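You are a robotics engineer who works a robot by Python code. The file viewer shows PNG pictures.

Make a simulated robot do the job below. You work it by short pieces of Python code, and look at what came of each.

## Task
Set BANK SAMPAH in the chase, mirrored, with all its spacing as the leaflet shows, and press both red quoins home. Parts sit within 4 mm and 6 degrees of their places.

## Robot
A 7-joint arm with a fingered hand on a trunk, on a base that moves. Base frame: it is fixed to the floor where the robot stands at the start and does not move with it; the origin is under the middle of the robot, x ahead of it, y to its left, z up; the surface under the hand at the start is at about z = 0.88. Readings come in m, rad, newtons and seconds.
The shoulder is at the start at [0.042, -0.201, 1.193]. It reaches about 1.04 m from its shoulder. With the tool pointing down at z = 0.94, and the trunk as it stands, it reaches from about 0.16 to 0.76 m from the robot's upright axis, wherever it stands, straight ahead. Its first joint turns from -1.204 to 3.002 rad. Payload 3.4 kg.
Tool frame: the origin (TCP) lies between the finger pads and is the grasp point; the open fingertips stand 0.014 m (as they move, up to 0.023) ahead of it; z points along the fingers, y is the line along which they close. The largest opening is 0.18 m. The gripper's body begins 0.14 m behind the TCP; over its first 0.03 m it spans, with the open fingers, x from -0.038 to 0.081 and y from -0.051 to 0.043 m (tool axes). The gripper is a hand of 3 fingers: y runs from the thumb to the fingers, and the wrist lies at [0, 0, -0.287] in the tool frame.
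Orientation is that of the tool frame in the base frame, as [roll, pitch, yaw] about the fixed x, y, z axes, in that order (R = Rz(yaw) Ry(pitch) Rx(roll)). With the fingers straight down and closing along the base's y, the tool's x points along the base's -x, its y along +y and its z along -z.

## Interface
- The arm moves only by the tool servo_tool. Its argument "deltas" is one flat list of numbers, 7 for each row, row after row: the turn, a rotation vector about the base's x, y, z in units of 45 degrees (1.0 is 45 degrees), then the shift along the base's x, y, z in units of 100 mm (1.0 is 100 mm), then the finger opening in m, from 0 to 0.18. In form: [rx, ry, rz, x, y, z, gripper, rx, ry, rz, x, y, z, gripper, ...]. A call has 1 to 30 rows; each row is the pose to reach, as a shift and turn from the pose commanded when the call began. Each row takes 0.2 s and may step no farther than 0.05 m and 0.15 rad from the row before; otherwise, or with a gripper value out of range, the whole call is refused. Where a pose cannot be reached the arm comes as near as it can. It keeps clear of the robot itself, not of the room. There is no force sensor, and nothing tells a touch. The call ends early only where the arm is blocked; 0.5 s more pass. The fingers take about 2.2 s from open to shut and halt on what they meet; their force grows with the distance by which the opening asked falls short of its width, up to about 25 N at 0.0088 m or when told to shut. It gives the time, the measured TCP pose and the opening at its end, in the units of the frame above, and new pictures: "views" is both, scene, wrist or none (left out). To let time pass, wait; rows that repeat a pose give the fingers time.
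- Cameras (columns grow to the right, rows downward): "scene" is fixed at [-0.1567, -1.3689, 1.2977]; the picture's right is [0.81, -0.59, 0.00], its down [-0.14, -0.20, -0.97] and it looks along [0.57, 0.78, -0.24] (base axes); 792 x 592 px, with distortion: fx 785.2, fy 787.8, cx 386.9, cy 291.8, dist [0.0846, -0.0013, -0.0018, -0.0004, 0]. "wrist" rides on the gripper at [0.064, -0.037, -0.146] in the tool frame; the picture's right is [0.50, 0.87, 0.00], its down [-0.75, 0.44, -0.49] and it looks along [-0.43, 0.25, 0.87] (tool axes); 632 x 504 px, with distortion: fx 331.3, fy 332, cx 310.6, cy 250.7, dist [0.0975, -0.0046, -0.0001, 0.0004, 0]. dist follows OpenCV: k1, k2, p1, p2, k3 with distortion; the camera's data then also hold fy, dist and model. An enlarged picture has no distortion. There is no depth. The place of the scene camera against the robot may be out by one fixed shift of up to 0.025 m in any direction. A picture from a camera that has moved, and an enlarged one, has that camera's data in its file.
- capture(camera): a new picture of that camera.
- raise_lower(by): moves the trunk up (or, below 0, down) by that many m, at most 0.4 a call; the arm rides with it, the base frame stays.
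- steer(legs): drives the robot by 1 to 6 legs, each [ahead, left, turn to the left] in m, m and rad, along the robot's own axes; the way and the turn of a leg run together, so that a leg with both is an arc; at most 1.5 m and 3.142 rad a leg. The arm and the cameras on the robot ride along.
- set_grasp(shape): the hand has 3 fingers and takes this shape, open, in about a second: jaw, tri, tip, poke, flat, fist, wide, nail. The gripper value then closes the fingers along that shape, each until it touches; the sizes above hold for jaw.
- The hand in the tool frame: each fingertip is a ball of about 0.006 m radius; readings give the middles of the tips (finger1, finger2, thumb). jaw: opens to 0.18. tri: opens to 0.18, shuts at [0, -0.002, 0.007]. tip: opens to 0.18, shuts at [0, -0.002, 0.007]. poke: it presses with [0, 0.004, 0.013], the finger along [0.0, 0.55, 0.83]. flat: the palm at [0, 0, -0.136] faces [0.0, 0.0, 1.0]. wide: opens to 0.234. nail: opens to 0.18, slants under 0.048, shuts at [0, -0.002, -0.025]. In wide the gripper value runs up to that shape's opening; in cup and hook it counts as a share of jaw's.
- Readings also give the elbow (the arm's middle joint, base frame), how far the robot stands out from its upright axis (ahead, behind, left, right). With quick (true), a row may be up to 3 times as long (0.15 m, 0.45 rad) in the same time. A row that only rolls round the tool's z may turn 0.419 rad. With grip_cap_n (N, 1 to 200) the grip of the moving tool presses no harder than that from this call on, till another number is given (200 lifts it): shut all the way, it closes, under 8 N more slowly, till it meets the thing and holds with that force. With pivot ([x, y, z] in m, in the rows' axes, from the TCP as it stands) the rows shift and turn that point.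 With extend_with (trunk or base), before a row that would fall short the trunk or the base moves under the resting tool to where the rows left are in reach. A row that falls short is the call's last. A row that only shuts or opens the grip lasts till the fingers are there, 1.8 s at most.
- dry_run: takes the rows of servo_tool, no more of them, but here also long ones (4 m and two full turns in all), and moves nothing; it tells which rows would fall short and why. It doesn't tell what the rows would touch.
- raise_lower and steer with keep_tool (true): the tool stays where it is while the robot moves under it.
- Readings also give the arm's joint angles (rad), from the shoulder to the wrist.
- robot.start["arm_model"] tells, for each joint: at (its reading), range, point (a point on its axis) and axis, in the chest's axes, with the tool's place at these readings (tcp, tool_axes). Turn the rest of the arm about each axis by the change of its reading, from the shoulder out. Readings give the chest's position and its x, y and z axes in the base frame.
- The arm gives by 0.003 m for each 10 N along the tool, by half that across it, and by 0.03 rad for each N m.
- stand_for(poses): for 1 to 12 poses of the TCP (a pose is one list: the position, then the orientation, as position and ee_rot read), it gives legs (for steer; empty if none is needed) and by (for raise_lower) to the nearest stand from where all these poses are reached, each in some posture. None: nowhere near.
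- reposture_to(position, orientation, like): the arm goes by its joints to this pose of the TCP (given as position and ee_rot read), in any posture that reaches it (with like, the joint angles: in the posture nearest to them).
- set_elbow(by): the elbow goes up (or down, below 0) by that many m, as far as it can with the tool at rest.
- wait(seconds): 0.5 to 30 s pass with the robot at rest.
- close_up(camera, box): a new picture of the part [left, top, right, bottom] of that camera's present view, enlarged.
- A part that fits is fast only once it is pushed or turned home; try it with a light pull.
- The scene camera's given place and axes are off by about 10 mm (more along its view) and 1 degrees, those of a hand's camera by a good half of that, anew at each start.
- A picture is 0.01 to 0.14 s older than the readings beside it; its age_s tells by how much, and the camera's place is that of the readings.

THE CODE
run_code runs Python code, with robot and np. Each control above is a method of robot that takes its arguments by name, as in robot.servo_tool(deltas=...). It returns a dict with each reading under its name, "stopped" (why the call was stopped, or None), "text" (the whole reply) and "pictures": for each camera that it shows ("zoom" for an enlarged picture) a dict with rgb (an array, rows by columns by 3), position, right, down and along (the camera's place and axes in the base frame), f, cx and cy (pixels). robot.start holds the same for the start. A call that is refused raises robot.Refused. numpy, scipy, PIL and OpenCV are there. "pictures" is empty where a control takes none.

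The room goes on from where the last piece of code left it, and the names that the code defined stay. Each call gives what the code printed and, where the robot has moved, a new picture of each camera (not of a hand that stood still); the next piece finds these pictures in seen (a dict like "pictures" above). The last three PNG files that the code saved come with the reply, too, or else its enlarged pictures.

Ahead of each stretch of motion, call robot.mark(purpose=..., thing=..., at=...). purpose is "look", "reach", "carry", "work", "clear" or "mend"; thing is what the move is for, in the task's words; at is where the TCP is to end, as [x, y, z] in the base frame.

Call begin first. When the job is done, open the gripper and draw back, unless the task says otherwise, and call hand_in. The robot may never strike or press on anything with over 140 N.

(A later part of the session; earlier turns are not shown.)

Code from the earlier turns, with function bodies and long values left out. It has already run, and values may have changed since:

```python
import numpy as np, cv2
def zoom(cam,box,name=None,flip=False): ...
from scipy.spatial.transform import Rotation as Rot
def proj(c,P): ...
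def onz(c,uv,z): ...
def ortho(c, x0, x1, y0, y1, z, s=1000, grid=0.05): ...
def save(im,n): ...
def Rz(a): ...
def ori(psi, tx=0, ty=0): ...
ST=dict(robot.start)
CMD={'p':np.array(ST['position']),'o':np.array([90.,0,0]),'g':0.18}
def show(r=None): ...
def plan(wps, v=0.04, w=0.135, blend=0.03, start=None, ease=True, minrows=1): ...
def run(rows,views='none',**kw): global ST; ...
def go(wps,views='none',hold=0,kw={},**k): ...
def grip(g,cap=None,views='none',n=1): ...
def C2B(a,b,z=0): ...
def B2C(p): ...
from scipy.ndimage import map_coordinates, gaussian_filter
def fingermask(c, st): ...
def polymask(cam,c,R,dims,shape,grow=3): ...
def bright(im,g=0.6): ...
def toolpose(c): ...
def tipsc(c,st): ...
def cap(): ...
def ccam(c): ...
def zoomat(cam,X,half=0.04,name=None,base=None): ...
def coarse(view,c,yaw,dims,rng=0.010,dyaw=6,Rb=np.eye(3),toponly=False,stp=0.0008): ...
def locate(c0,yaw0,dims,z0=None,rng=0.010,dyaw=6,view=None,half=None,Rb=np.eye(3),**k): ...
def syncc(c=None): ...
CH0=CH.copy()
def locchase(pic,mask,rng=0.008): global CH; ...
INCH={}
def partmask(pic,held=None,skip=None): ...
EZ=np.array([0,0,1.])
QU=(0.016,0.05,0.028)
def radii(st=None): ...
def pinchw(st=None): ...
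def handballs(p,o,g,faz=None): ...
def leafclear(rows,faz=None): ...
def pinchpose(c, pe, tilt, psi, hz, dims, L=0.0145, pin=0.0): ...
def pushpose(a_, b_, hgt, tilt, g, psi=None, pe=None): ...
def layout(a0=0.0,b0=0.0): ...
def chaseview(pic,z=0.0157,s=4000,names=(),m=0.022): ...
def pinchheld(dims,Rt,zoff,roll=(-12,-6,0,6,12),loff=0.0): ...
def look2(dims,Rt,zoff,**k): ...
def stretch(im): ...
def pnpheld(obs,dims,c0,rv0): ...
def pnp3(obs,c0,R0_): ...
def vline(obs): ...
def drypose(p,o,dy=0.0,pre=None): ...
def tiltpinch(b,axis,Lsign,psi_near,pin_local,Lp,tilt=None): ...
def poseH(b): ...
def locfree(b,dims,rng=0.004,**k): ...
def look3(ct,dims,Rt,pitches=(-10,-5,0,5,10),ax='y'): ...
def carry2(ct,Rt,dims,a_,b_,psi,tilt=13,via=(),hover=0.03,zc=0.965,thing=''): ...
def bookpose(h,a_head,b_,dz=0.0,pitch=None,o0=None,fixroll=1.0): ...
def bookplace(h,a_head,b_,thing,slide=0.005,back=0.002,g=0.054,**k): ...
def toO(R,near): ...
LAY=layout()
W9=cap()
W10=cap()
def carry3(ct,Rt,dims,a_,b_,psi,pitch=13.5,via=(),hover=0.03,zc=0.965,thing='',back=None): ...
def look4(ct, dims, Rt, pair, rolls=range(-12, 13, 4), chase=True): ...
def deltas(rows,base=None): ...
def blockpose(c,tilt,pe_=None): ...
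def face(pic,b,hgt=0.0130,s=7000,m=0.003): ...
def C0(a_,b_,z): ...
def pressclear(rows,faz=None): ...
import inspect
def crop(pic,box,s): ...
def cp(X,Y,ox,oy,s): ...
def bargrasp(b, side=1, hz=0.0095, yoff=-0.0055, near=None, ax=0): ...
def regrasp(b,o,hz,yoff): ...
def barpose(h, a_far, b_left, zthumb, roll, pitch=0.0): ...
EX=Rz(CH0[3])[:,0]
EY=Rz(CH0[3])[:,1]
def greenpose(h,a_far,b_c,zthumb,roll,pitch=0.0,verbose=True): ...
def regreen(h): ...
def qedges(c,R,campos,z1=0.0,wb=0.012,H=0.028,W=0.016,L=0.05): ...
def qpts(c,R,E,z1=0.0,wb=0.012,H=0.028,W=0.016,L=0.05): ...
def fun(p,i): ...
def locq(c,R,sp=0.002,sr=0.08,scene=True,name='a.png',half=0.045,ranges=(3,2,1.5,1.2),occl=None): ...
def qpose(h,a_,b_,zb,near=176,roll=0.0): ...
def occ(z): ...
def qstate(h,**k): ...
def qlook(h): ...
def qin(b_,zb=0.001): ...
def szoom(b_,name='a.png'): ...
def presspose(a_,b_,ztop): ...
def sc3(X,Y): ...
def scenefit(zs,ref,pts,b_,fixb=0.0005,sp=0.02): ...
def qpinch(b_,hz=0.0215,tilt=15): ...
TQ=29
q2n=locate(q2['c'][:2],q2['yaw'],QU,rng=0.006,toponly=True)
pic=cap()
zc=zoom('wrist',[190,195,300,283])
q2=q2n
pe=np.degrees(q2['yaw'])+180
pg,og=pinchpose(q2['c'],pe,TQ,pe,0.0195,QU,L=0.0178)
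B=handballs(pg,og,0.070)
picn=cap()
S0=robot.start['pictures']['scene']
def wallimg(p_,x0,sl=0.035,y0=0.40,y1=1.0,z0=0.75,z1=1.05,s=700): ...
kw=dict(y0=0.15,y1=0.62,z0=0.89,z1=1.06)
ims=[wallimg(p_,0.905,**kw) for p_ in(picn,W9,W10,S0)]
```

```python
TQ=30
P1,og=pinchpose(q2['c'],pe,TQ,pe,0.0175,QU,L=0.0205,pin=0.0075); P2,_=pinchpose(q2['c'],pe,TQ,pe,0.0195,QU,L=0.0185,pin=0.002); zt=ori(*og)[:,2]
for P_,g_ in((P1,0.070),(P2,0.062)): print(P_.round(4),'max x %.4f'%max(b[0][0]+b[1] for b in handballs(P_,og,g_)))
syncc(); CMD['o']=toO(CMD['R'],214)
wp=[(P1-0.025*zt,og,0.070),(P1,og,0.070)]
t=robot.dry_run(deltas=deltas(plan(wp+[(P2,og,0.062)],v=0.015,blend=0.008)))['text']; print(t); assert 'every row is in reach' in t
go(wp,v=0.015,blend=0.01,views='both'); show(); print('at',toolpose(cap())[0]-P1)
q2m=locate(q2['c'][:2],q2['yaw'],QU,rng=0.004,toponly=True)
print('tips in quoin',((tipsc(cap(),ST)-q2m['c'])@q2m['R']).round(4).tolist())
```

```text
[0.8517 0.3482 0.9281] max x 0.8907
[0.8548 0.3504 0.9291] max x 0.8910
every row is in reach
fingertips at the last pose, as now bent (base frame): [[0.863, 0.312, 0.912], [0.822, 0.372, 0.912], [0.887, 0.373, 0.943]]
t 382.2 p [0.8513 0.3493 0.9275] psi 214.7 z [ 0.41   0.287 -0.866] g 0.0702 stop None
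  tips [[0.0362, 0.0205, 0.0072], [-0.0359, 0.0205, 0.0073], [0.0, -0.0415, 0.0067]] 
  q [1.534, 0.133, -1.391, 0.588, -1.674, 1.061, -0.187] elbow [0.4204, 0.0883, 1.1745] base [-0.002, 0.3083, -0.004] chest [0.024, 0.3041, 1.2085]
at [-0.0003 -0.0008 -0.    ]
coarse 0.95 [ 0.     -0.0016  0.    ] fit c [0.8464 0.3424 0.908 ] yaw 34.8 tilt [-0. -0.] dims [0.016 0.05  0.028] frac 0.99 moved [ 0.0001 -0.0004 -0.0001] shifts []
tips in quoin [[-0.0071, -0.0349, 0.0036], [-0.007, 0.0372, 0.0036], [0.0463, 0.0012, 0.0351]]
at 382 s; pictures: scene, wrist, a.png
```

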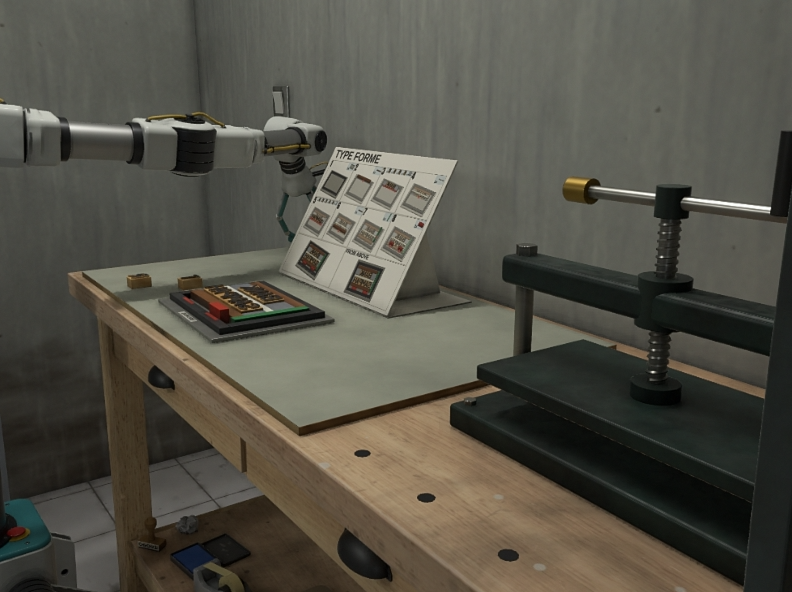

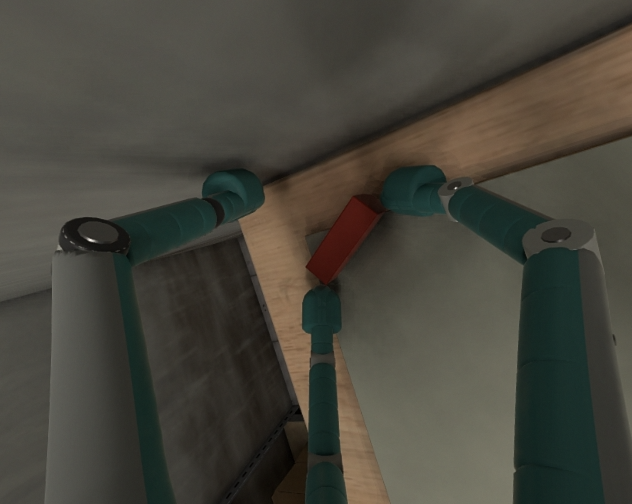

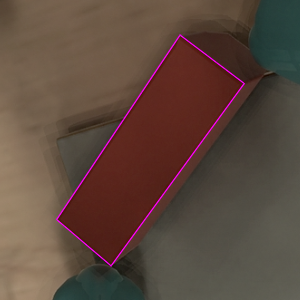

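```python
s=CMD['p'].copy(); d=q2m['R']@np.array([0.0030,-0.0011,0.0008])
run(np.array([np.r_[s+0.3*d,og,0.066],np.r_[s+0.8*d,og,0.064],np.r_[s+d,og,0.062]]),grip_cap_n=5)
grip(0.0515,5,'both',n=5); show(); print('pinch',pinchw(),radii())
def loctop(c,R,name='a.png'):
    zq=zoomat('wrist',c,0.04); m=fingermask(zq,ST); sc_,c1_,y=coarse((zq,m),c,0,QU,0.004,4,R,True)
    return locq(c1_,Rz(y)@R,scene=False,sp=0.0007,sr=0.06,half=0.04,ranges=(2,1.5,1.2),name=name)
hq=loctop(q2m['c'],q2m['R'])
```

```text
t 385.4 p [0.8541 0.3488 0.9272] psi 214.7 z [ 0.41   0.287 -0.866] g 0.0518 stop None
  tips [[0.0304, 0.0166, 0.0084], [-0.0287, 0.0169, 0.0075], [-0.0003, -0.0312, 0.0071]] 
  q [1.534, 0.119, -1.386, 0.562, -1.669, 1.061, -0.204] elbow [0.4213, 0.0894, 1.1758] base [-0.002, 0.3083, -0.004] chest [0.024, 0.3042, 1.2085]
pinch 0.05910076141641493 [0.0346 0.0333 0.0312]
quoin frac 0.96 c [0.8472 0.3441 0.9081] euler [-0.5  3.  34.3] scene shift [ 0.0007 -0.0009 -0.0012] 
 tips in quoin [[-0.0026, -0.0307, 0.0045], [-0.0038, 0.0284, 0.0057], [0.0365, 0.0, 0.032]]
at 385 s; pictures: scene, wrist, a.png
```

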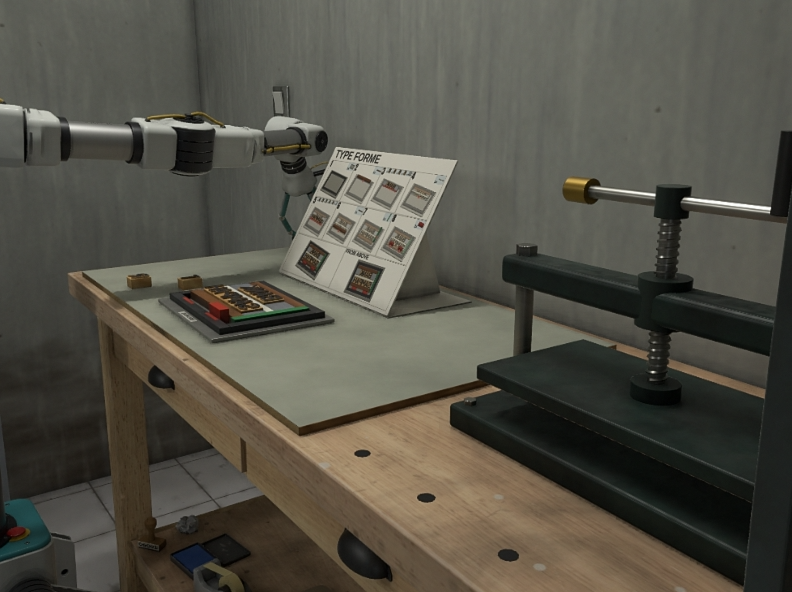

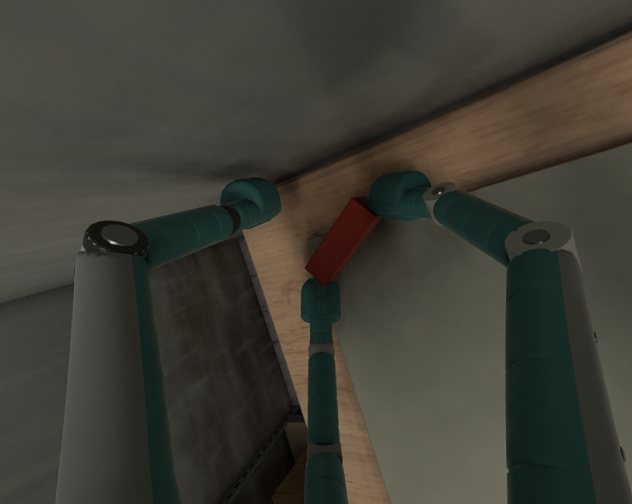

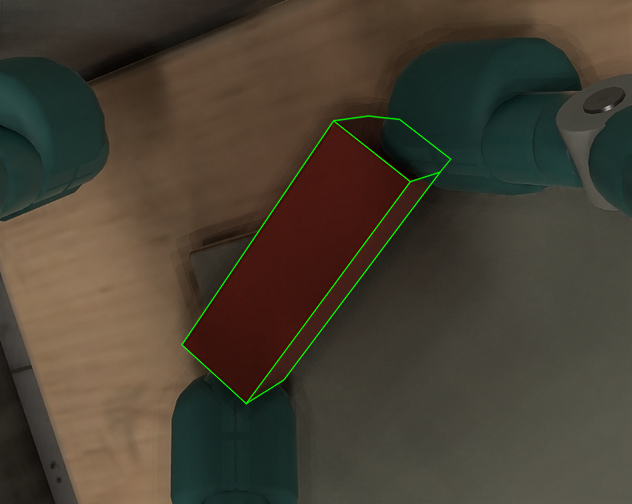

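```python
CH=CH0.copy(); p,o=qpose(hq,-0.1448,-0.055,0.0,roll=3.5); print(p,o)
syncc(); CMD['o']=toO(CMD['R'],214); s=CMD['p'].copy()
first=plan([(s+[-0.002,-0.001,0.012],None,None)],v=0.006,ease=False); st=dict(p=first[-1,:3],o=first[-1,3:6],g=first[-1,6])
wp=[(s+[-0.03,-0.01,0.055],None,None),(np.array([0.56,0.22,0.988]),None,None),(p+[0.006,0.01,0.054],o,None),(p+0.021*EZ,o,None)]
rows=np.r_[first,plan(wp,blend=[0.025,0.12,0.025],start=st,v=0.036)]; print(len(rows)); leafclear(rows,faz=20)
t=robot.dry_run(deltas=deltas(np.r_[rows[-29:],[np.r_[p,o,0.0515]]]))['text']; print(t); assert 'every row is in reach' in t
robot.mark(purpose='carry',thing='second red quoin',at=[float(x) for x in p])
run(rows,'both'); show(); print('pinch',pinchw())
pt,Rt_=toolpose(cap()); hq2=loctop(pt+Rt_@hq['ct'],Rt_@hq['Rt'])
pic=cap(); locchase(pic,partmask(pic,hq2),rng=0.005); save(chaseview(pic,0.0157,names=list(LAY)[:18]),'b.png')
print('tip centre',B2C(hq2['c']-0.014*hq2['R'][:,2]).round(4),'euler',Rot.from_matrix(Rz(-CH[3])@hq2['R']).as_euler('xyz',degrees=True).round(1))
```

```text
[ 0.3802 -0.0477  0.935 ] [176.035   29.6069  -0.6101]
24
leaflet clearance (np.float64(0.0421), 'wrist', array([  0.853,   0.348,   0.933, 214.666]))
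every row is in reach
fingertips at the last pose, as now bent (base frame): [[0.368, -0.076, 0.919], [0.372, -0.017, 0.919], [0.412, -0.049, 0.944]]
t 391.8 p [ 0.3812 -0.0464  0.9554] psi 175.9 z [ 0.495 -0.028 -0.868] g 0.0519 stop None
  tips [[0.029, 0.0162, 0.0071], [-0.0295, 0.0161, 0.0076], [-0.0003, -0.0312, 0.0071]] 
  q [1.595, 1.813, -1.45, 2.475, -1.855, 1.232, 0.78] elbow [-0.0244, -0.2779, 1.212] base [-0.002, 0.3083, -0.004] chest [0.0208, 0.2992, 1.2078]
pinch 0.05850008547002303
quoin frac 0.98 c [ 0.374  -0.0459  0.9354] euler [ 0.7  4.1 -3.9] scene shift [ 0.0007 -0.0009 -0.0012] 
 tips in quoin [[-0.0036, -0.0296, 0.0063], [-0.0034, 0.0289, 0.0056], [0.0358, -0.0001, 0.0324]]
chase off [-0.0005  0.0009 -0.0001] yaw 0.06 frac 0.73 sd [0.0003 0.0004 0.0004]
tip centre [-0.1429 -0.0546  0.0209] euler [0.7 4.1 0.4]
at 392 s; pictures: scene, wrist, a.png, b.png
```

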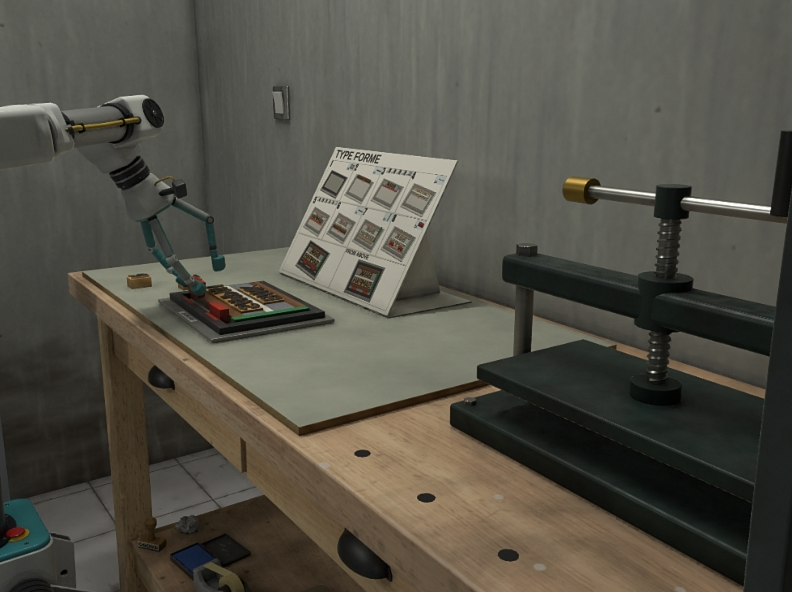

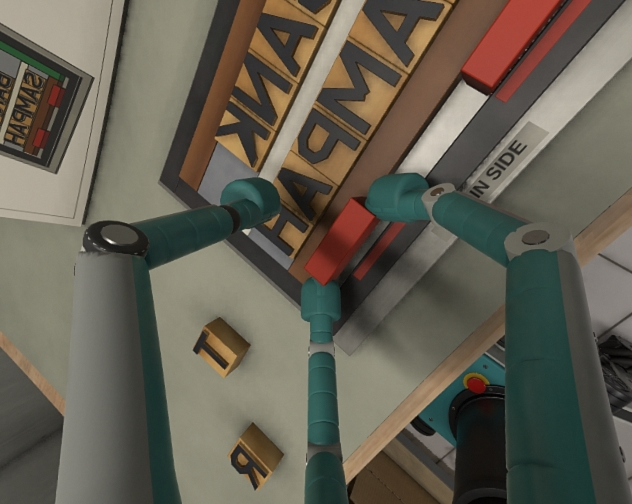

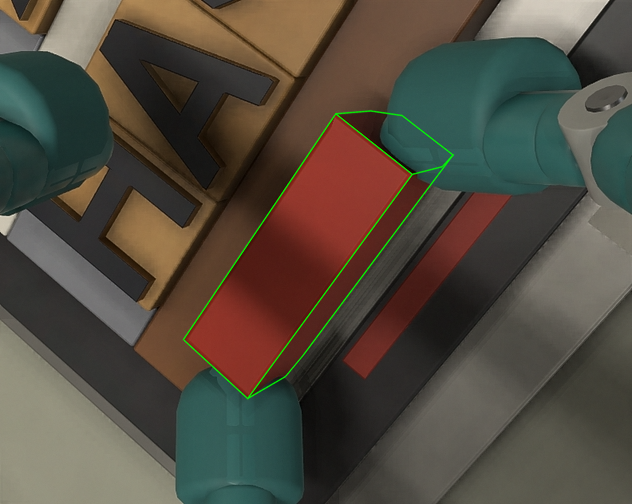

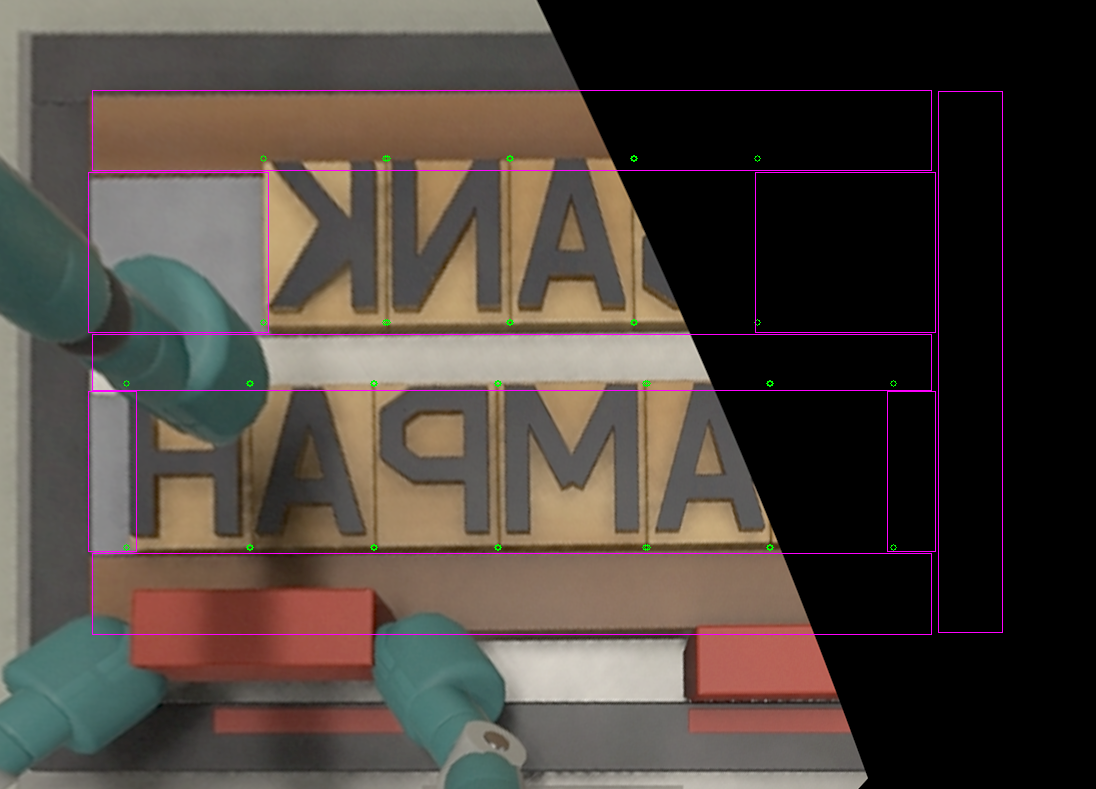

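```python
syncc(); CMD['o']=toO(CMD['R'],176)
pa,o=qpose(hq2,-0.1450,-0.055,0.0160,roll=3.8); p,_=qpose(hq2,-0.1452,-0.055,0.0003,roll=3.8)
wp=[(pa,o,None),(p,o,None)]; t=robot.dry_run(deltas=deltas(plan(wp,v=0.005,blend=0.002)))['text']; assert 'every row is in reach' in t
go(wp,v=0.005,blend=0.002,views='both'); show(); print('short',toolpose(cap())[0]-p)
pt,Rt_=toolpose(cap()); hq3=loctop(pt+Rt_@hq2['ct'],Rt_@hq2['Rt'],name='b.png')
pic=cap(); locchase(pic,partmask(pic,hq3),rng=0.004)
print('tip centre',B2C(hq3['c']-0.014*hq3['R'][:,2]).round(4),'euler',Rot.from_matrix(Rz(-CH[3])@hq3['R']).as_euler('xyz',degrees=True).round(1)); print('tips',B2C(tipsc(pic,ST)).round(4))
ZL1,_=szoom(-0.055)
```

```text
t 393.2 p [ 0.3793 -0.0466  0.9365] psi 175.8 z [ 0.495 -0.04  -0.868] g 0.0518 stop None
  tips [[0.029, 0.0162, 0.0071], [-0.0275, 0.016, 0.0073], [-0.0003, -0.0312, 0.0071]] 
  q [1.56, 1.803, -1.487, 2.492, -1.932, 1.204, 0.831] elbow [-0.0203, -0.2758, 1.2127] base [-0.002, 0.3083, -0.004] chest [0.0208, 0.2993, 1.2079]
short [0.0019 0.001  0.0007]
quoin frac 0.92 c [ 0.3731 -0.0452  0.9156] euler [ 0.3  4.9 -4. ] scene shift [ 0.0007 -0.0009 -0.0012] 
 tips in quoin [[-0.0035, -0.0293, 0.0063], [-0.003, 0.0272, 0.0057], [0.0356, 0.0001, 0.033]]
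chase off [0.0013 0.0004 0.0004] yaw 0.05 frac 0.83 sd [0.0003 0.0004 0.0003]
tip centre [-0.1459 -0.0536  0.0006] euler [0.3 4.9 0.3]
tips [[-0.1475 -0.083   0.021 ]
 [-0.1473 -0.0265  0.0206]
 [-0.1064 -0.0536  0.0444]]
at 393 s; pictures: scene, wrist, b.png, a.png
```

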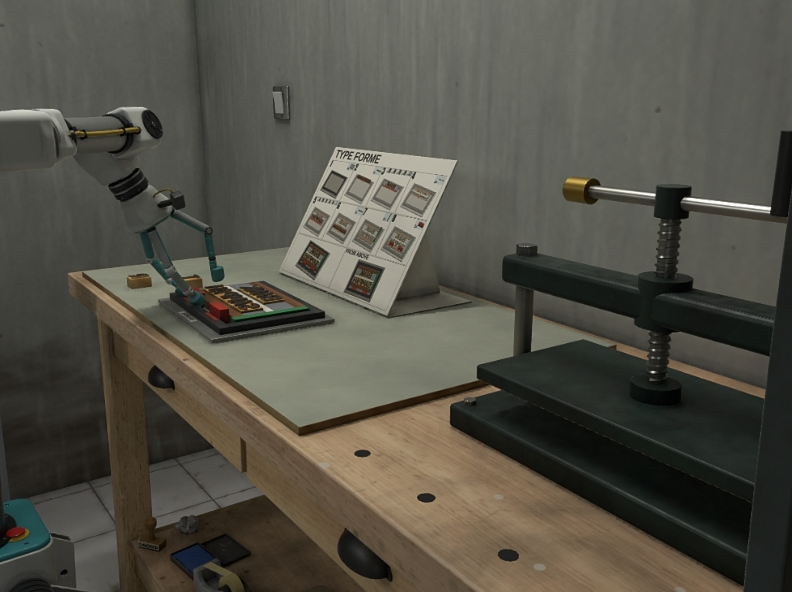

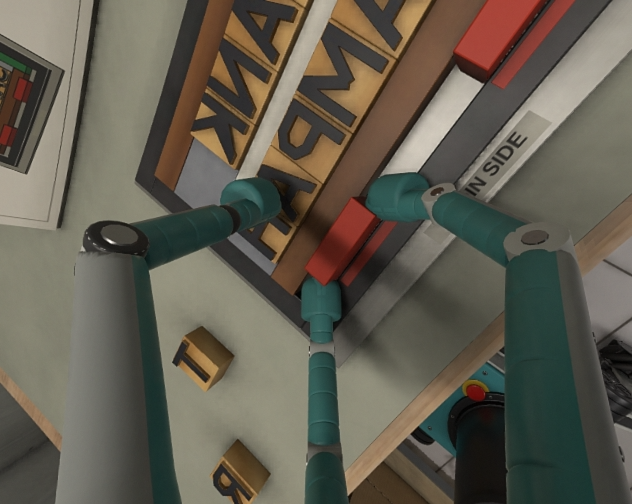

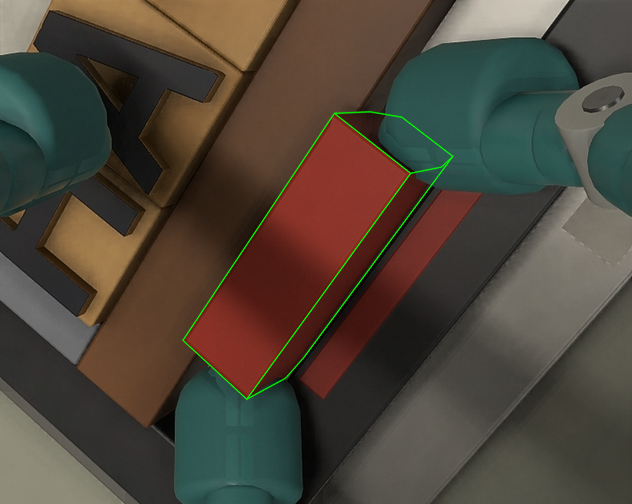

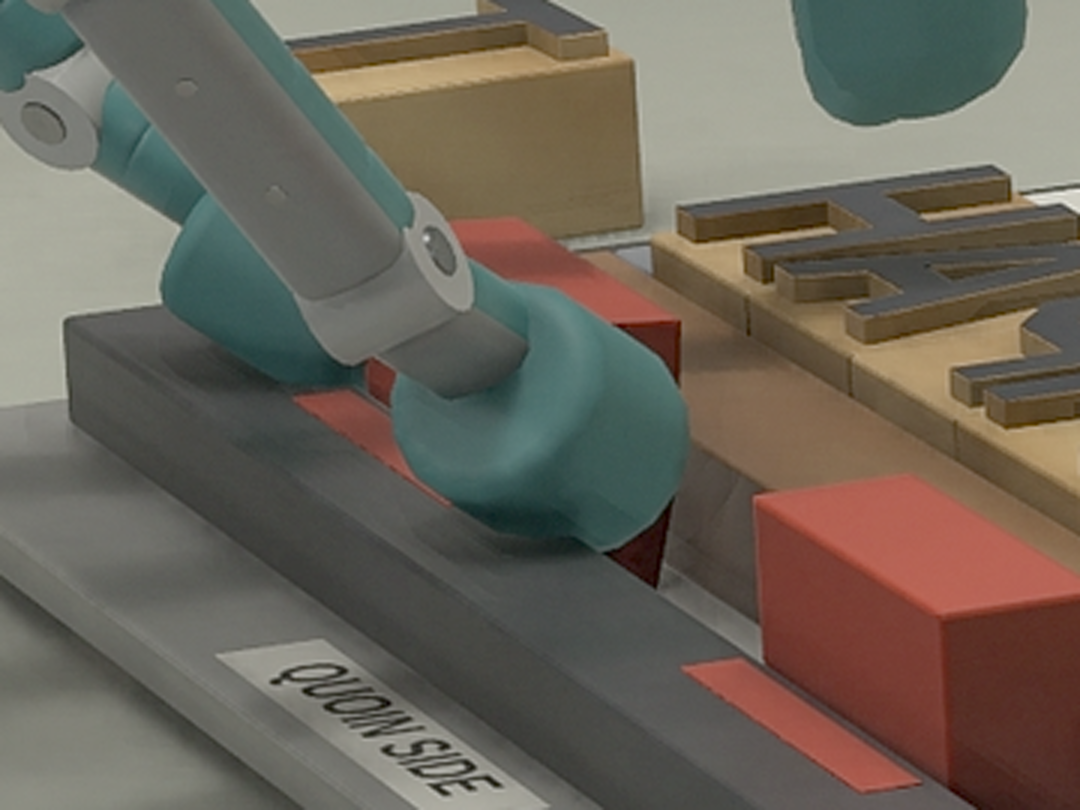

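```python
s=CMD['p'].copy(); o=CMD['o'].copy(); d=-0.0013*EY
run(np.array([np.r_[s+d,o,0.0515]]))
robot.mark(purpose='clear',thing='second red quoin',at=[float(x) for x in s+[0,0,0.022]])
run(np.array([np.r_[s+d+0.0005*EX+0.0007*EZ,o,0.060],np.r_[s+d+0.0012*EX+0.0015*EZ,o,0.070],np.r_[s+d+0.0012*EX+0.0015*EZ,o,0.070]]),grip_cap_n=200); print(radii(),pinchw())
assert pinchw()>0.066
pp,op=presspose(-0.1452,-0.055,0.0345)
robot.mark(purpose='work',thing='second red quoin',at=[float(x) for x in presspose(-0.1452,-0.055,0.028)[0]])
s=CMD['p'].copy()
rows=plan([(s+[0,0,0.020],None,0.070),(pp+[0,0,0.006],op,0.012),(pp,op,0.0)],v=0.012,w=0.13,blend=0.004); print(len(rows))
run(rows); grip(0.0,None,'both'); show()
pic=cap(); c=C2B(-0.1452,-0.055,0.014); locchase(pic,partmask(pic,dict(c=c,R=Rz(CH[3]),dims=QU)),rng=0.004); print('tips',B2C(tipsc(cap(),ST)).round(4))
locq.sh=np.array([0.0003,0.0,-0.0004])
def occ2(z):
    m=occ(z); cam=ccam(z); return m|polymask(cam,C2B(-0.1448,-0.175,0.014),Rz(CH[3]),QU,m.shape,4)
hq4=locq(C2B(-0.1455,-0.055,0.0145),Rz(CH[3]),occl=occ2,sp=0.0015,sr=0.08,name='b.png')
print('tip centre',B2C(hq4['c']-0.014*hq4['R'][:,2]).round(4),'top',B2C(hq4['c']+0.014*hq4['R'][:,2]).round(4),'euler',Rot.from_matrix(Rz(-CH[3])@hq4['R']).as_euler('xyz',degrees=True).round(1))
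ZL2,_=szoom(-0.055)
```

```text
[0.0361 0.0372 0.0406] 0.06873696240015266
8
t 398.1 p [ 0.3748 -0.045   0.9488] psi 175.7 z [-0.002 -0.001 -1.   ] g 0.0 stop None
  tips [[0.0043, 0.0029, 0.0075], [-0.0034, 0.0047, 0.0062], [-0.0003, -0.0021, 0.0055]] 
  q [1.538, 1.473, -1.377, 2.101, -1.532, 1.663, 0.702] elbow [0.1082, -0.2726, 1.2061] base [-0.002, 0.3083, -0.004] chest [0.0219, 0.3005, 1.207]
chase off [-0.0004  0.0001 -0.0005] yaw 0.06 frac 0.86 sd [0.0003 0.0003 0.0003]
tips [[-0.1446 -0.0587  0.0409]
 [-0.1464 -0.051   0.0422]
 [-0.1396 -0.0541  0.0429]]
quoin frac 0.88 c [ 0.3712 -0.0474  0.9145] euler [-0.8  1.7 -3.8] scene shift [ 0.0001  0.0001 -0.0004] 
 tips in quoin [[-0.0006, -0.0034, 0.0266], [-0.0024, 0.0043, 0.0279], [0.0043, 0.0011, 0.0288]]
tip centre [-0.1452 -0.0559  0.0003] top [-0.1444 -0.0555  0.0283] euler [-0.8  1.7  0.5]
at 398 s; pictures: scene, wrist, b.png, a.png
```

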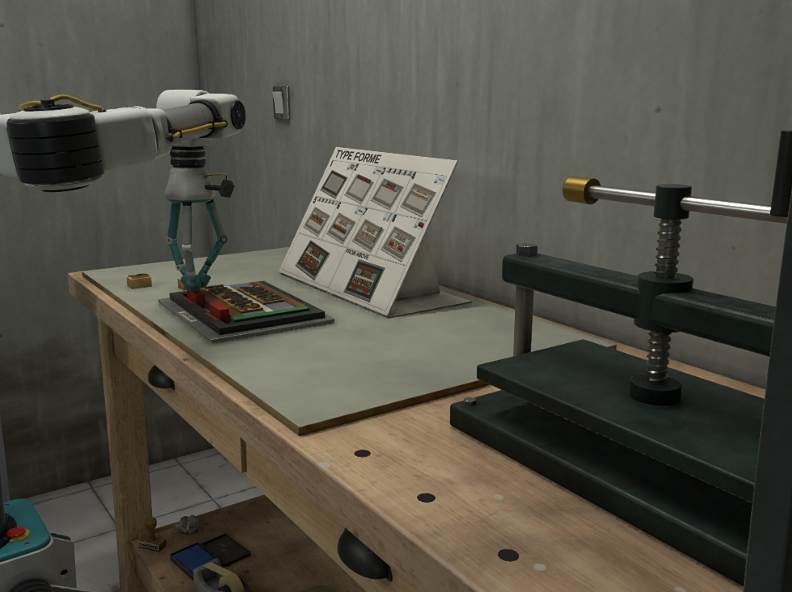

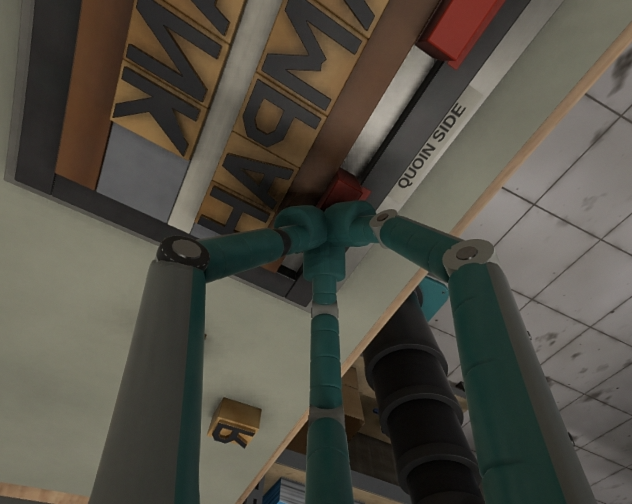

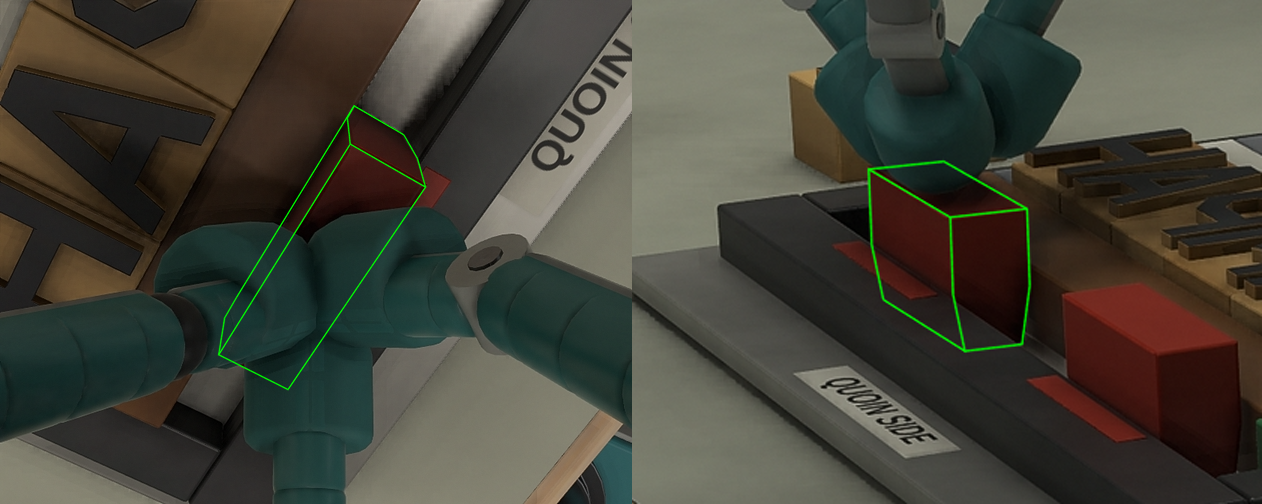

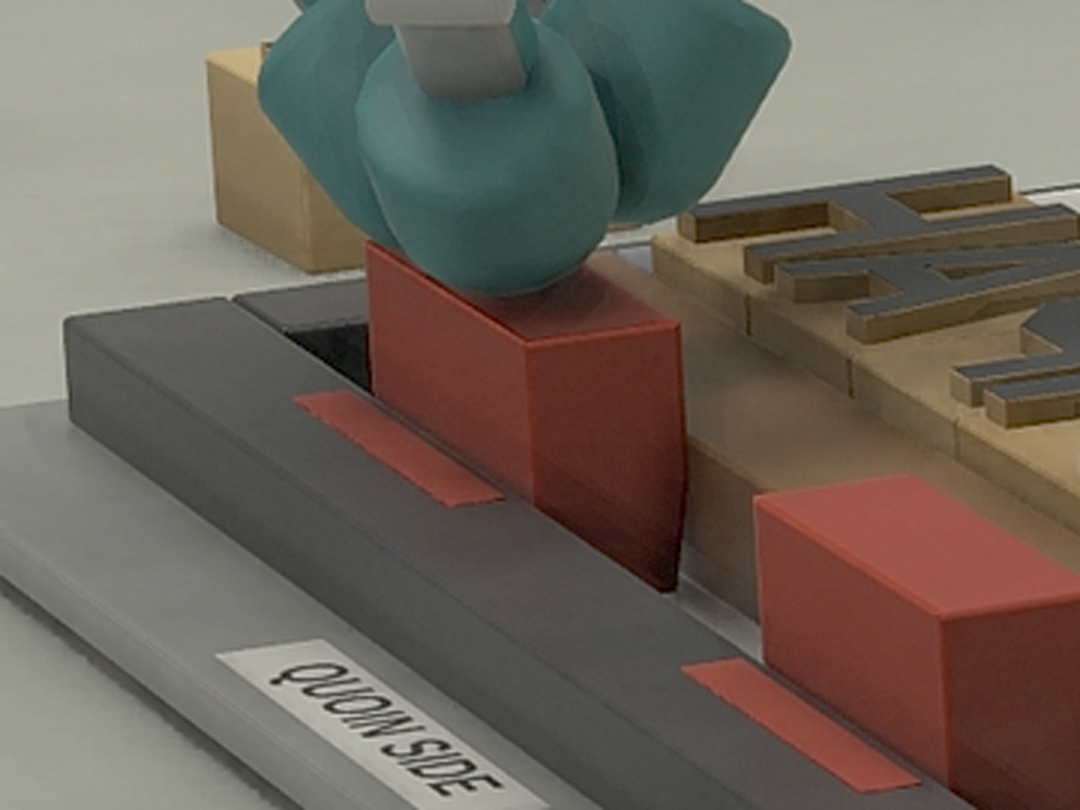

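```python
W_=[presspose(a_,-0.0553,z_)+(None,) for a_,z_ in[(-0.1450,0.0295),(-0.1450,0.0170)]]
syncc(); CMD['o']=toO(CMD['R'],176)
go(W_,v=0.003,blend=0.001,views='both',hold=1); show(); print('give',toolpose(cap())[0]-W_[-1][0]); print('tips',B2C(tipsc(cap(),ST)).round(4))
ZL3,_=szoom(-0.055,None)
save(np.concatenate([cv2.resize(bright(z['rgb'],0.5)[230:370,330:470],None,fx=5,fy=5,interpolation=cv2.INTER_CUBIC) for z in(ZL2,ZL3)],1),'a.png')
```

```text
t 400.0 p [ 0.3734 -0.0449  0.941 ] psi 175.6 z [ 0.002 -0.001 -1.   ] g 0.0 stop None
  tips [[0.004, 0.0024, 0.0057], [-0.0032, 0.0035, 0.0061], [-0.0003, -0.0021, 0.0055]] 
  q [1.518, 1.478, -1.382, 2.101, -1.546, 1.641, 0.695] elbow [0.1037, -0.2718, 1.2042] base [-0.0021, 0.3083, -0.004] chest [0.019, 0.3028, 1.2068]
give [0.0002 0.0004 0.0112]
tips [[-0.145  -0.0586  0.036 ]
 [-0.1461 -0.0514  0.0356]
 [-0.1405 -0.0543  0.0362]]
at 400 s; pictures: scene, wrist, a.png
```

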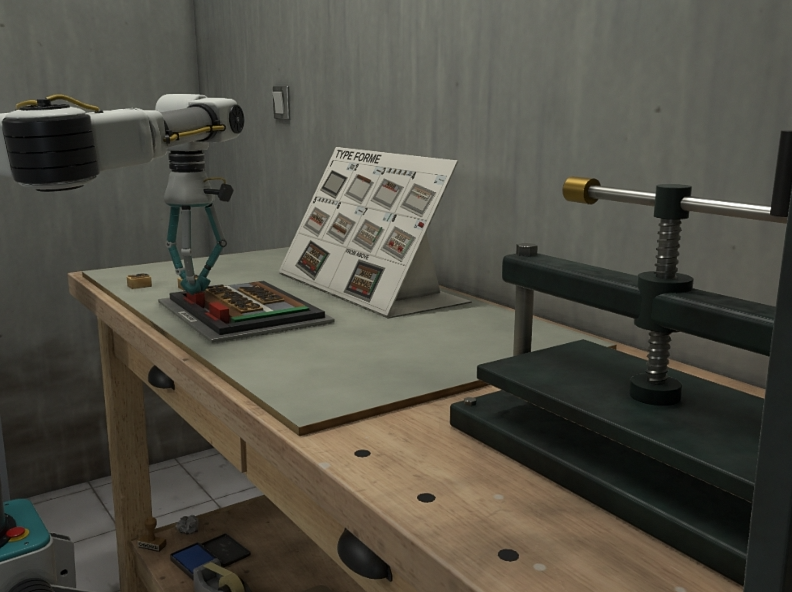

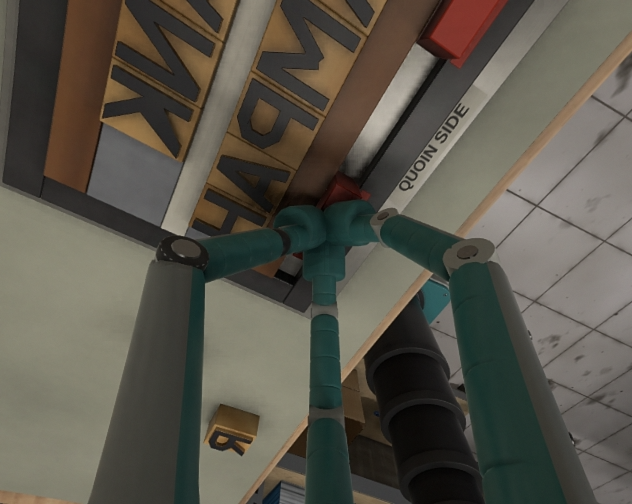

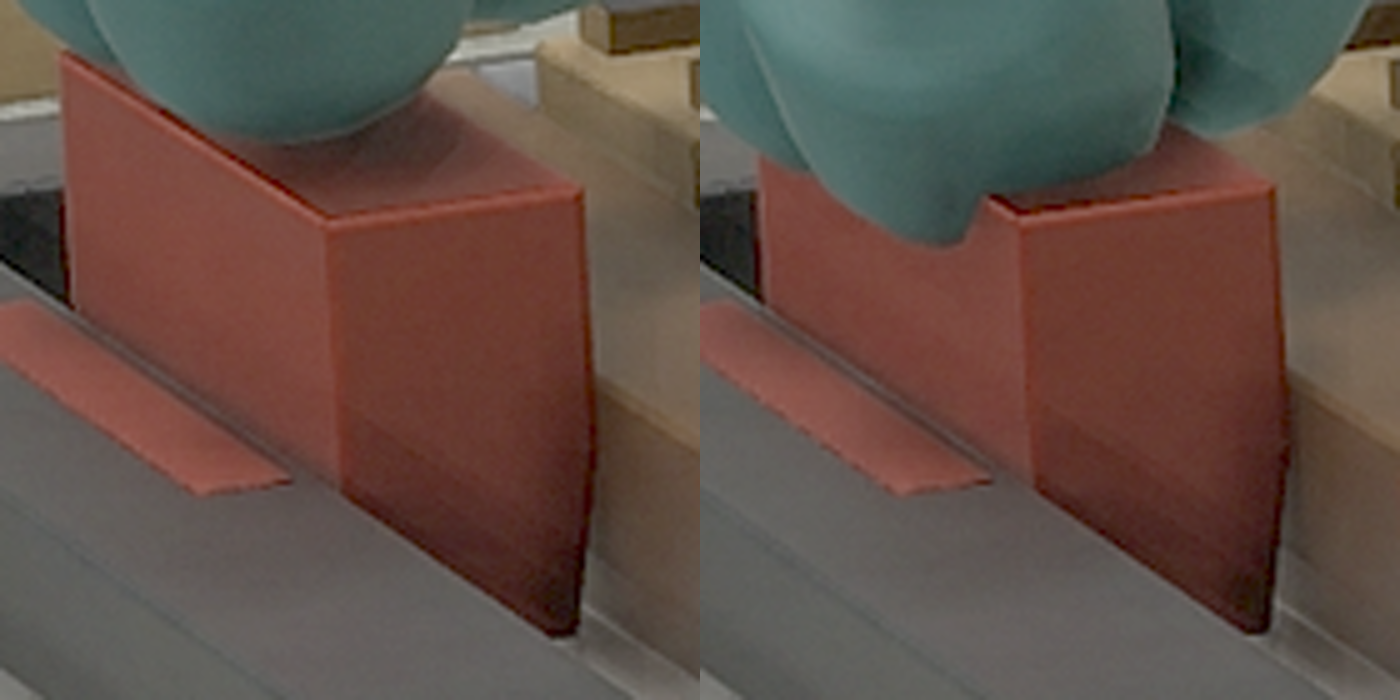

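```python
pq,oq=qpinch(-0.055)
robot.mark(purpose='work',thing='second red quoin',at=[float(x) for x in pq])
s=CMD['p'].copy()
go([(s+[0,0,0.017],None,0.0),(pq+[0,0,0.020],oq,0.072)],v=0.012,w=0.1,blend=0.002,hold=1)
pic=cap(); locchase(pic,partmask(pic,dict(c=C2B(-0.1452,-0.055,0.014),R=Rz(CH[3]),dims=QU)),rng=0.004); print('tips',B2C(tipsc(pic,ST)).round(4)); assert pinchw()>0.068
pq,oq=qpinch(-0.055); syncc(); CMD['o']=toO(CMD['R'],176)
go([(pq,oq,0.070)],v=0.012); grip(0.052,2.5,n=5); print('pinch',pinchw(),'tips',B2C(tipsc(cap(),ST)).round(4))
Za,_=szoom(-0.055,None); p0=toolpose(cap())[0]
go([(CMD['p']+[0,0,0.004],None,None)],v=0.003,views='both'); print('rose',toolpose(cap())[0]-p0,'pinch',pinchw()); show()
Zb,_=szoom(-0.055,None)
save(np.concatenate([cv2.resize(bright(z['rgb'],0.5)[220:370,320:490],None,fx=4,fy=4,interpolation=cv2.INTER_CUBIC) for z in(Za,Zb)],1),'a.png')
```

```text
chase off [-0.0001 -0.0002 -0.0012] yaw -0.05 frac 0.83 sd [0.0003 0.0004 0.0003]
tips [[-0.1475 -0.0906  0.0405]
 [-0.1475 -0.0178  0.0404]
 [-0.0873 -0.0552  0.0579]]
pinch 0.059400757570926645 tips [[-0.1434 -0.0867  0.0218]
 [-0.1437 -0.0273  0.0213]
 [-0.0993 -0.0558  0.0353]]
rose [-0.0003  0.0008  0.0045] pinch 0.058502136713115015
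t 406.6 p [ 0.3868 -0.0475  0.9374] psi 175.8 z [ 0.262 -0.02  -0.965] g 0.0543 stop None
  tips [[0.0305, 0.0162, 0.0072], [-0.028, 0.0167, 0.0075], [0.0005, -0.0324, 0.0071]] 
  q [1.504, 1.614, -1.389, 2.285, -1.716, 1.419, 0.752] elbow [0.0522, -0.2785, 1.2134] base [-0.002, 0.3083, -0.004] chest [0.0199, 0.3, 1.2102]
at 407 s; pictures: scene, wrist, a.png
```

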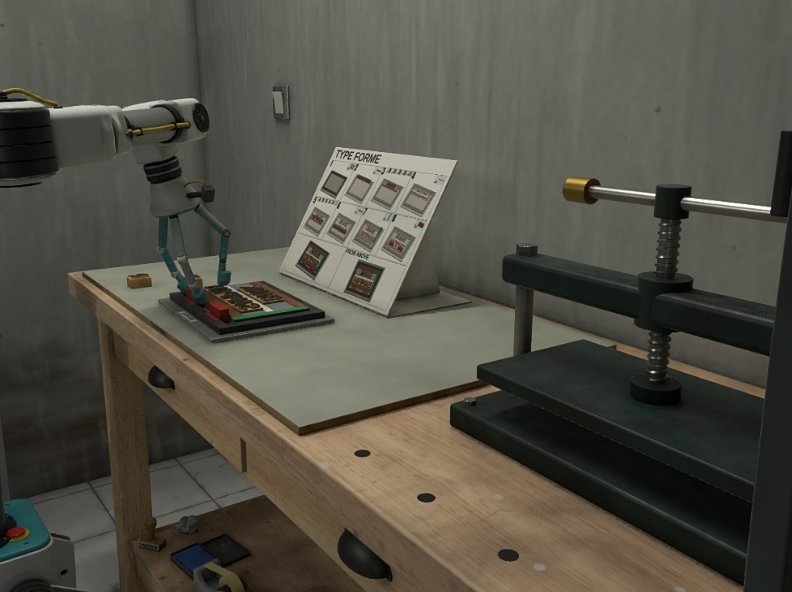

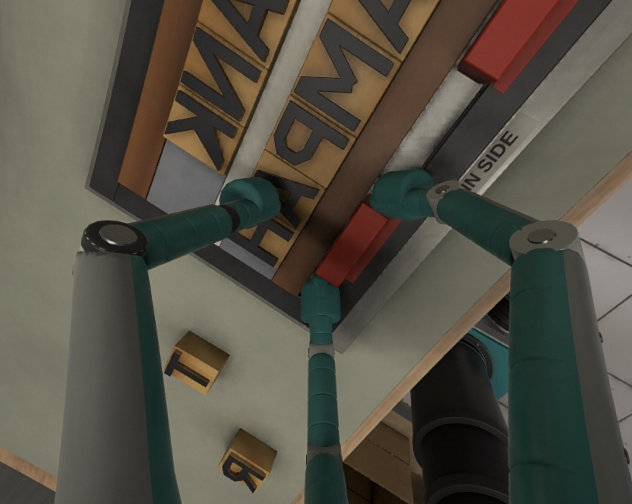

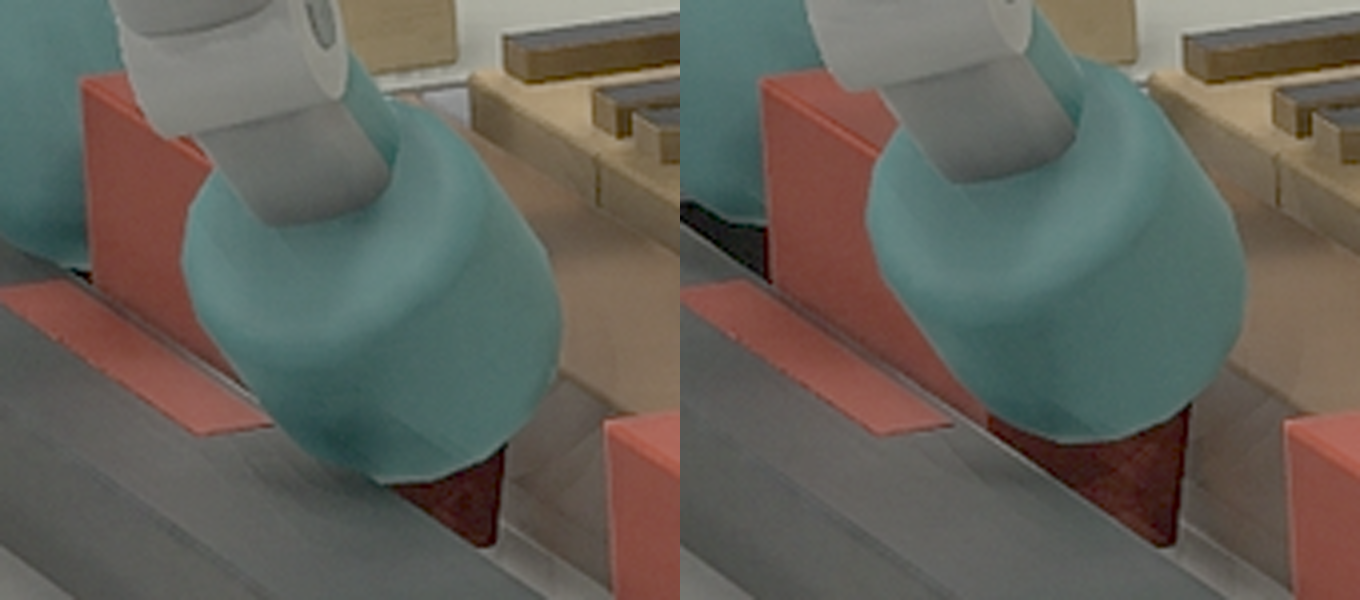

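```python
INCH['QL']=(-0.1448,-0.055,0,QU)
end=np.array([0.435,-0.115,1.065])
robot.mark(purpose='clear',thing='second red quoin',at=[float(x) for x in end])
grip(0.072,200); assert pinchw()>0.066
s=CMD['p'].copy()
first=plan([(s+[0,0,0.014],None,None)],v=0.008,ease=False); st=dict(p=first[-1,:3],o=first[-1,3:6],g=first[-1,6])
run(np.r_[first,plan([(s+[0,0,0.05],None,None),(end,176,0.16)],blend=0.025,start=st,v=0.03)],'both'); show()
pic=cap(); locchase(pic,partmask(pic),rng=0.004)
z=zoomat('wrist',C2B(-0.077,-0.115,0.015),0.16)
save(chaseview(z,0.0157,names=list(LAY)),'a.png'); save(chaseview(z,0.0157),'b.png')
save(bright(zoomat('scene',C2B(-0.077,-0.115,0.015),0.15)['rgb'],0.7),'c.png')
```

```text
t 410.4 p [ 0.436  -0.114   1.0651] psi 175.7 z [ 0.002 -0.    -1.   ] g 0.1613 stop None
  tips [[0.0753, 0.0425, 0.0069], [-0.0746, 0.0424, 0.0074], [-0.0003, -0.086, 0.0074]] 
  q [1.637, 1.372, -1.208, 1.758, -1.503, 1.937, 0.469] elbow [0.1409, -0.2669, 1.2257] base [-0.002, 0.3083, -0.004] chest [0.0188, 0.2985, 1.2158]
chase off [-0.0012 -0.0002 -0.0003] yaw 0.05 frac 0.81 sd [0.0004 0.0004 0.0003]
at 410 s; pictures: scene, wrist, a.png, b.png, c.png
```

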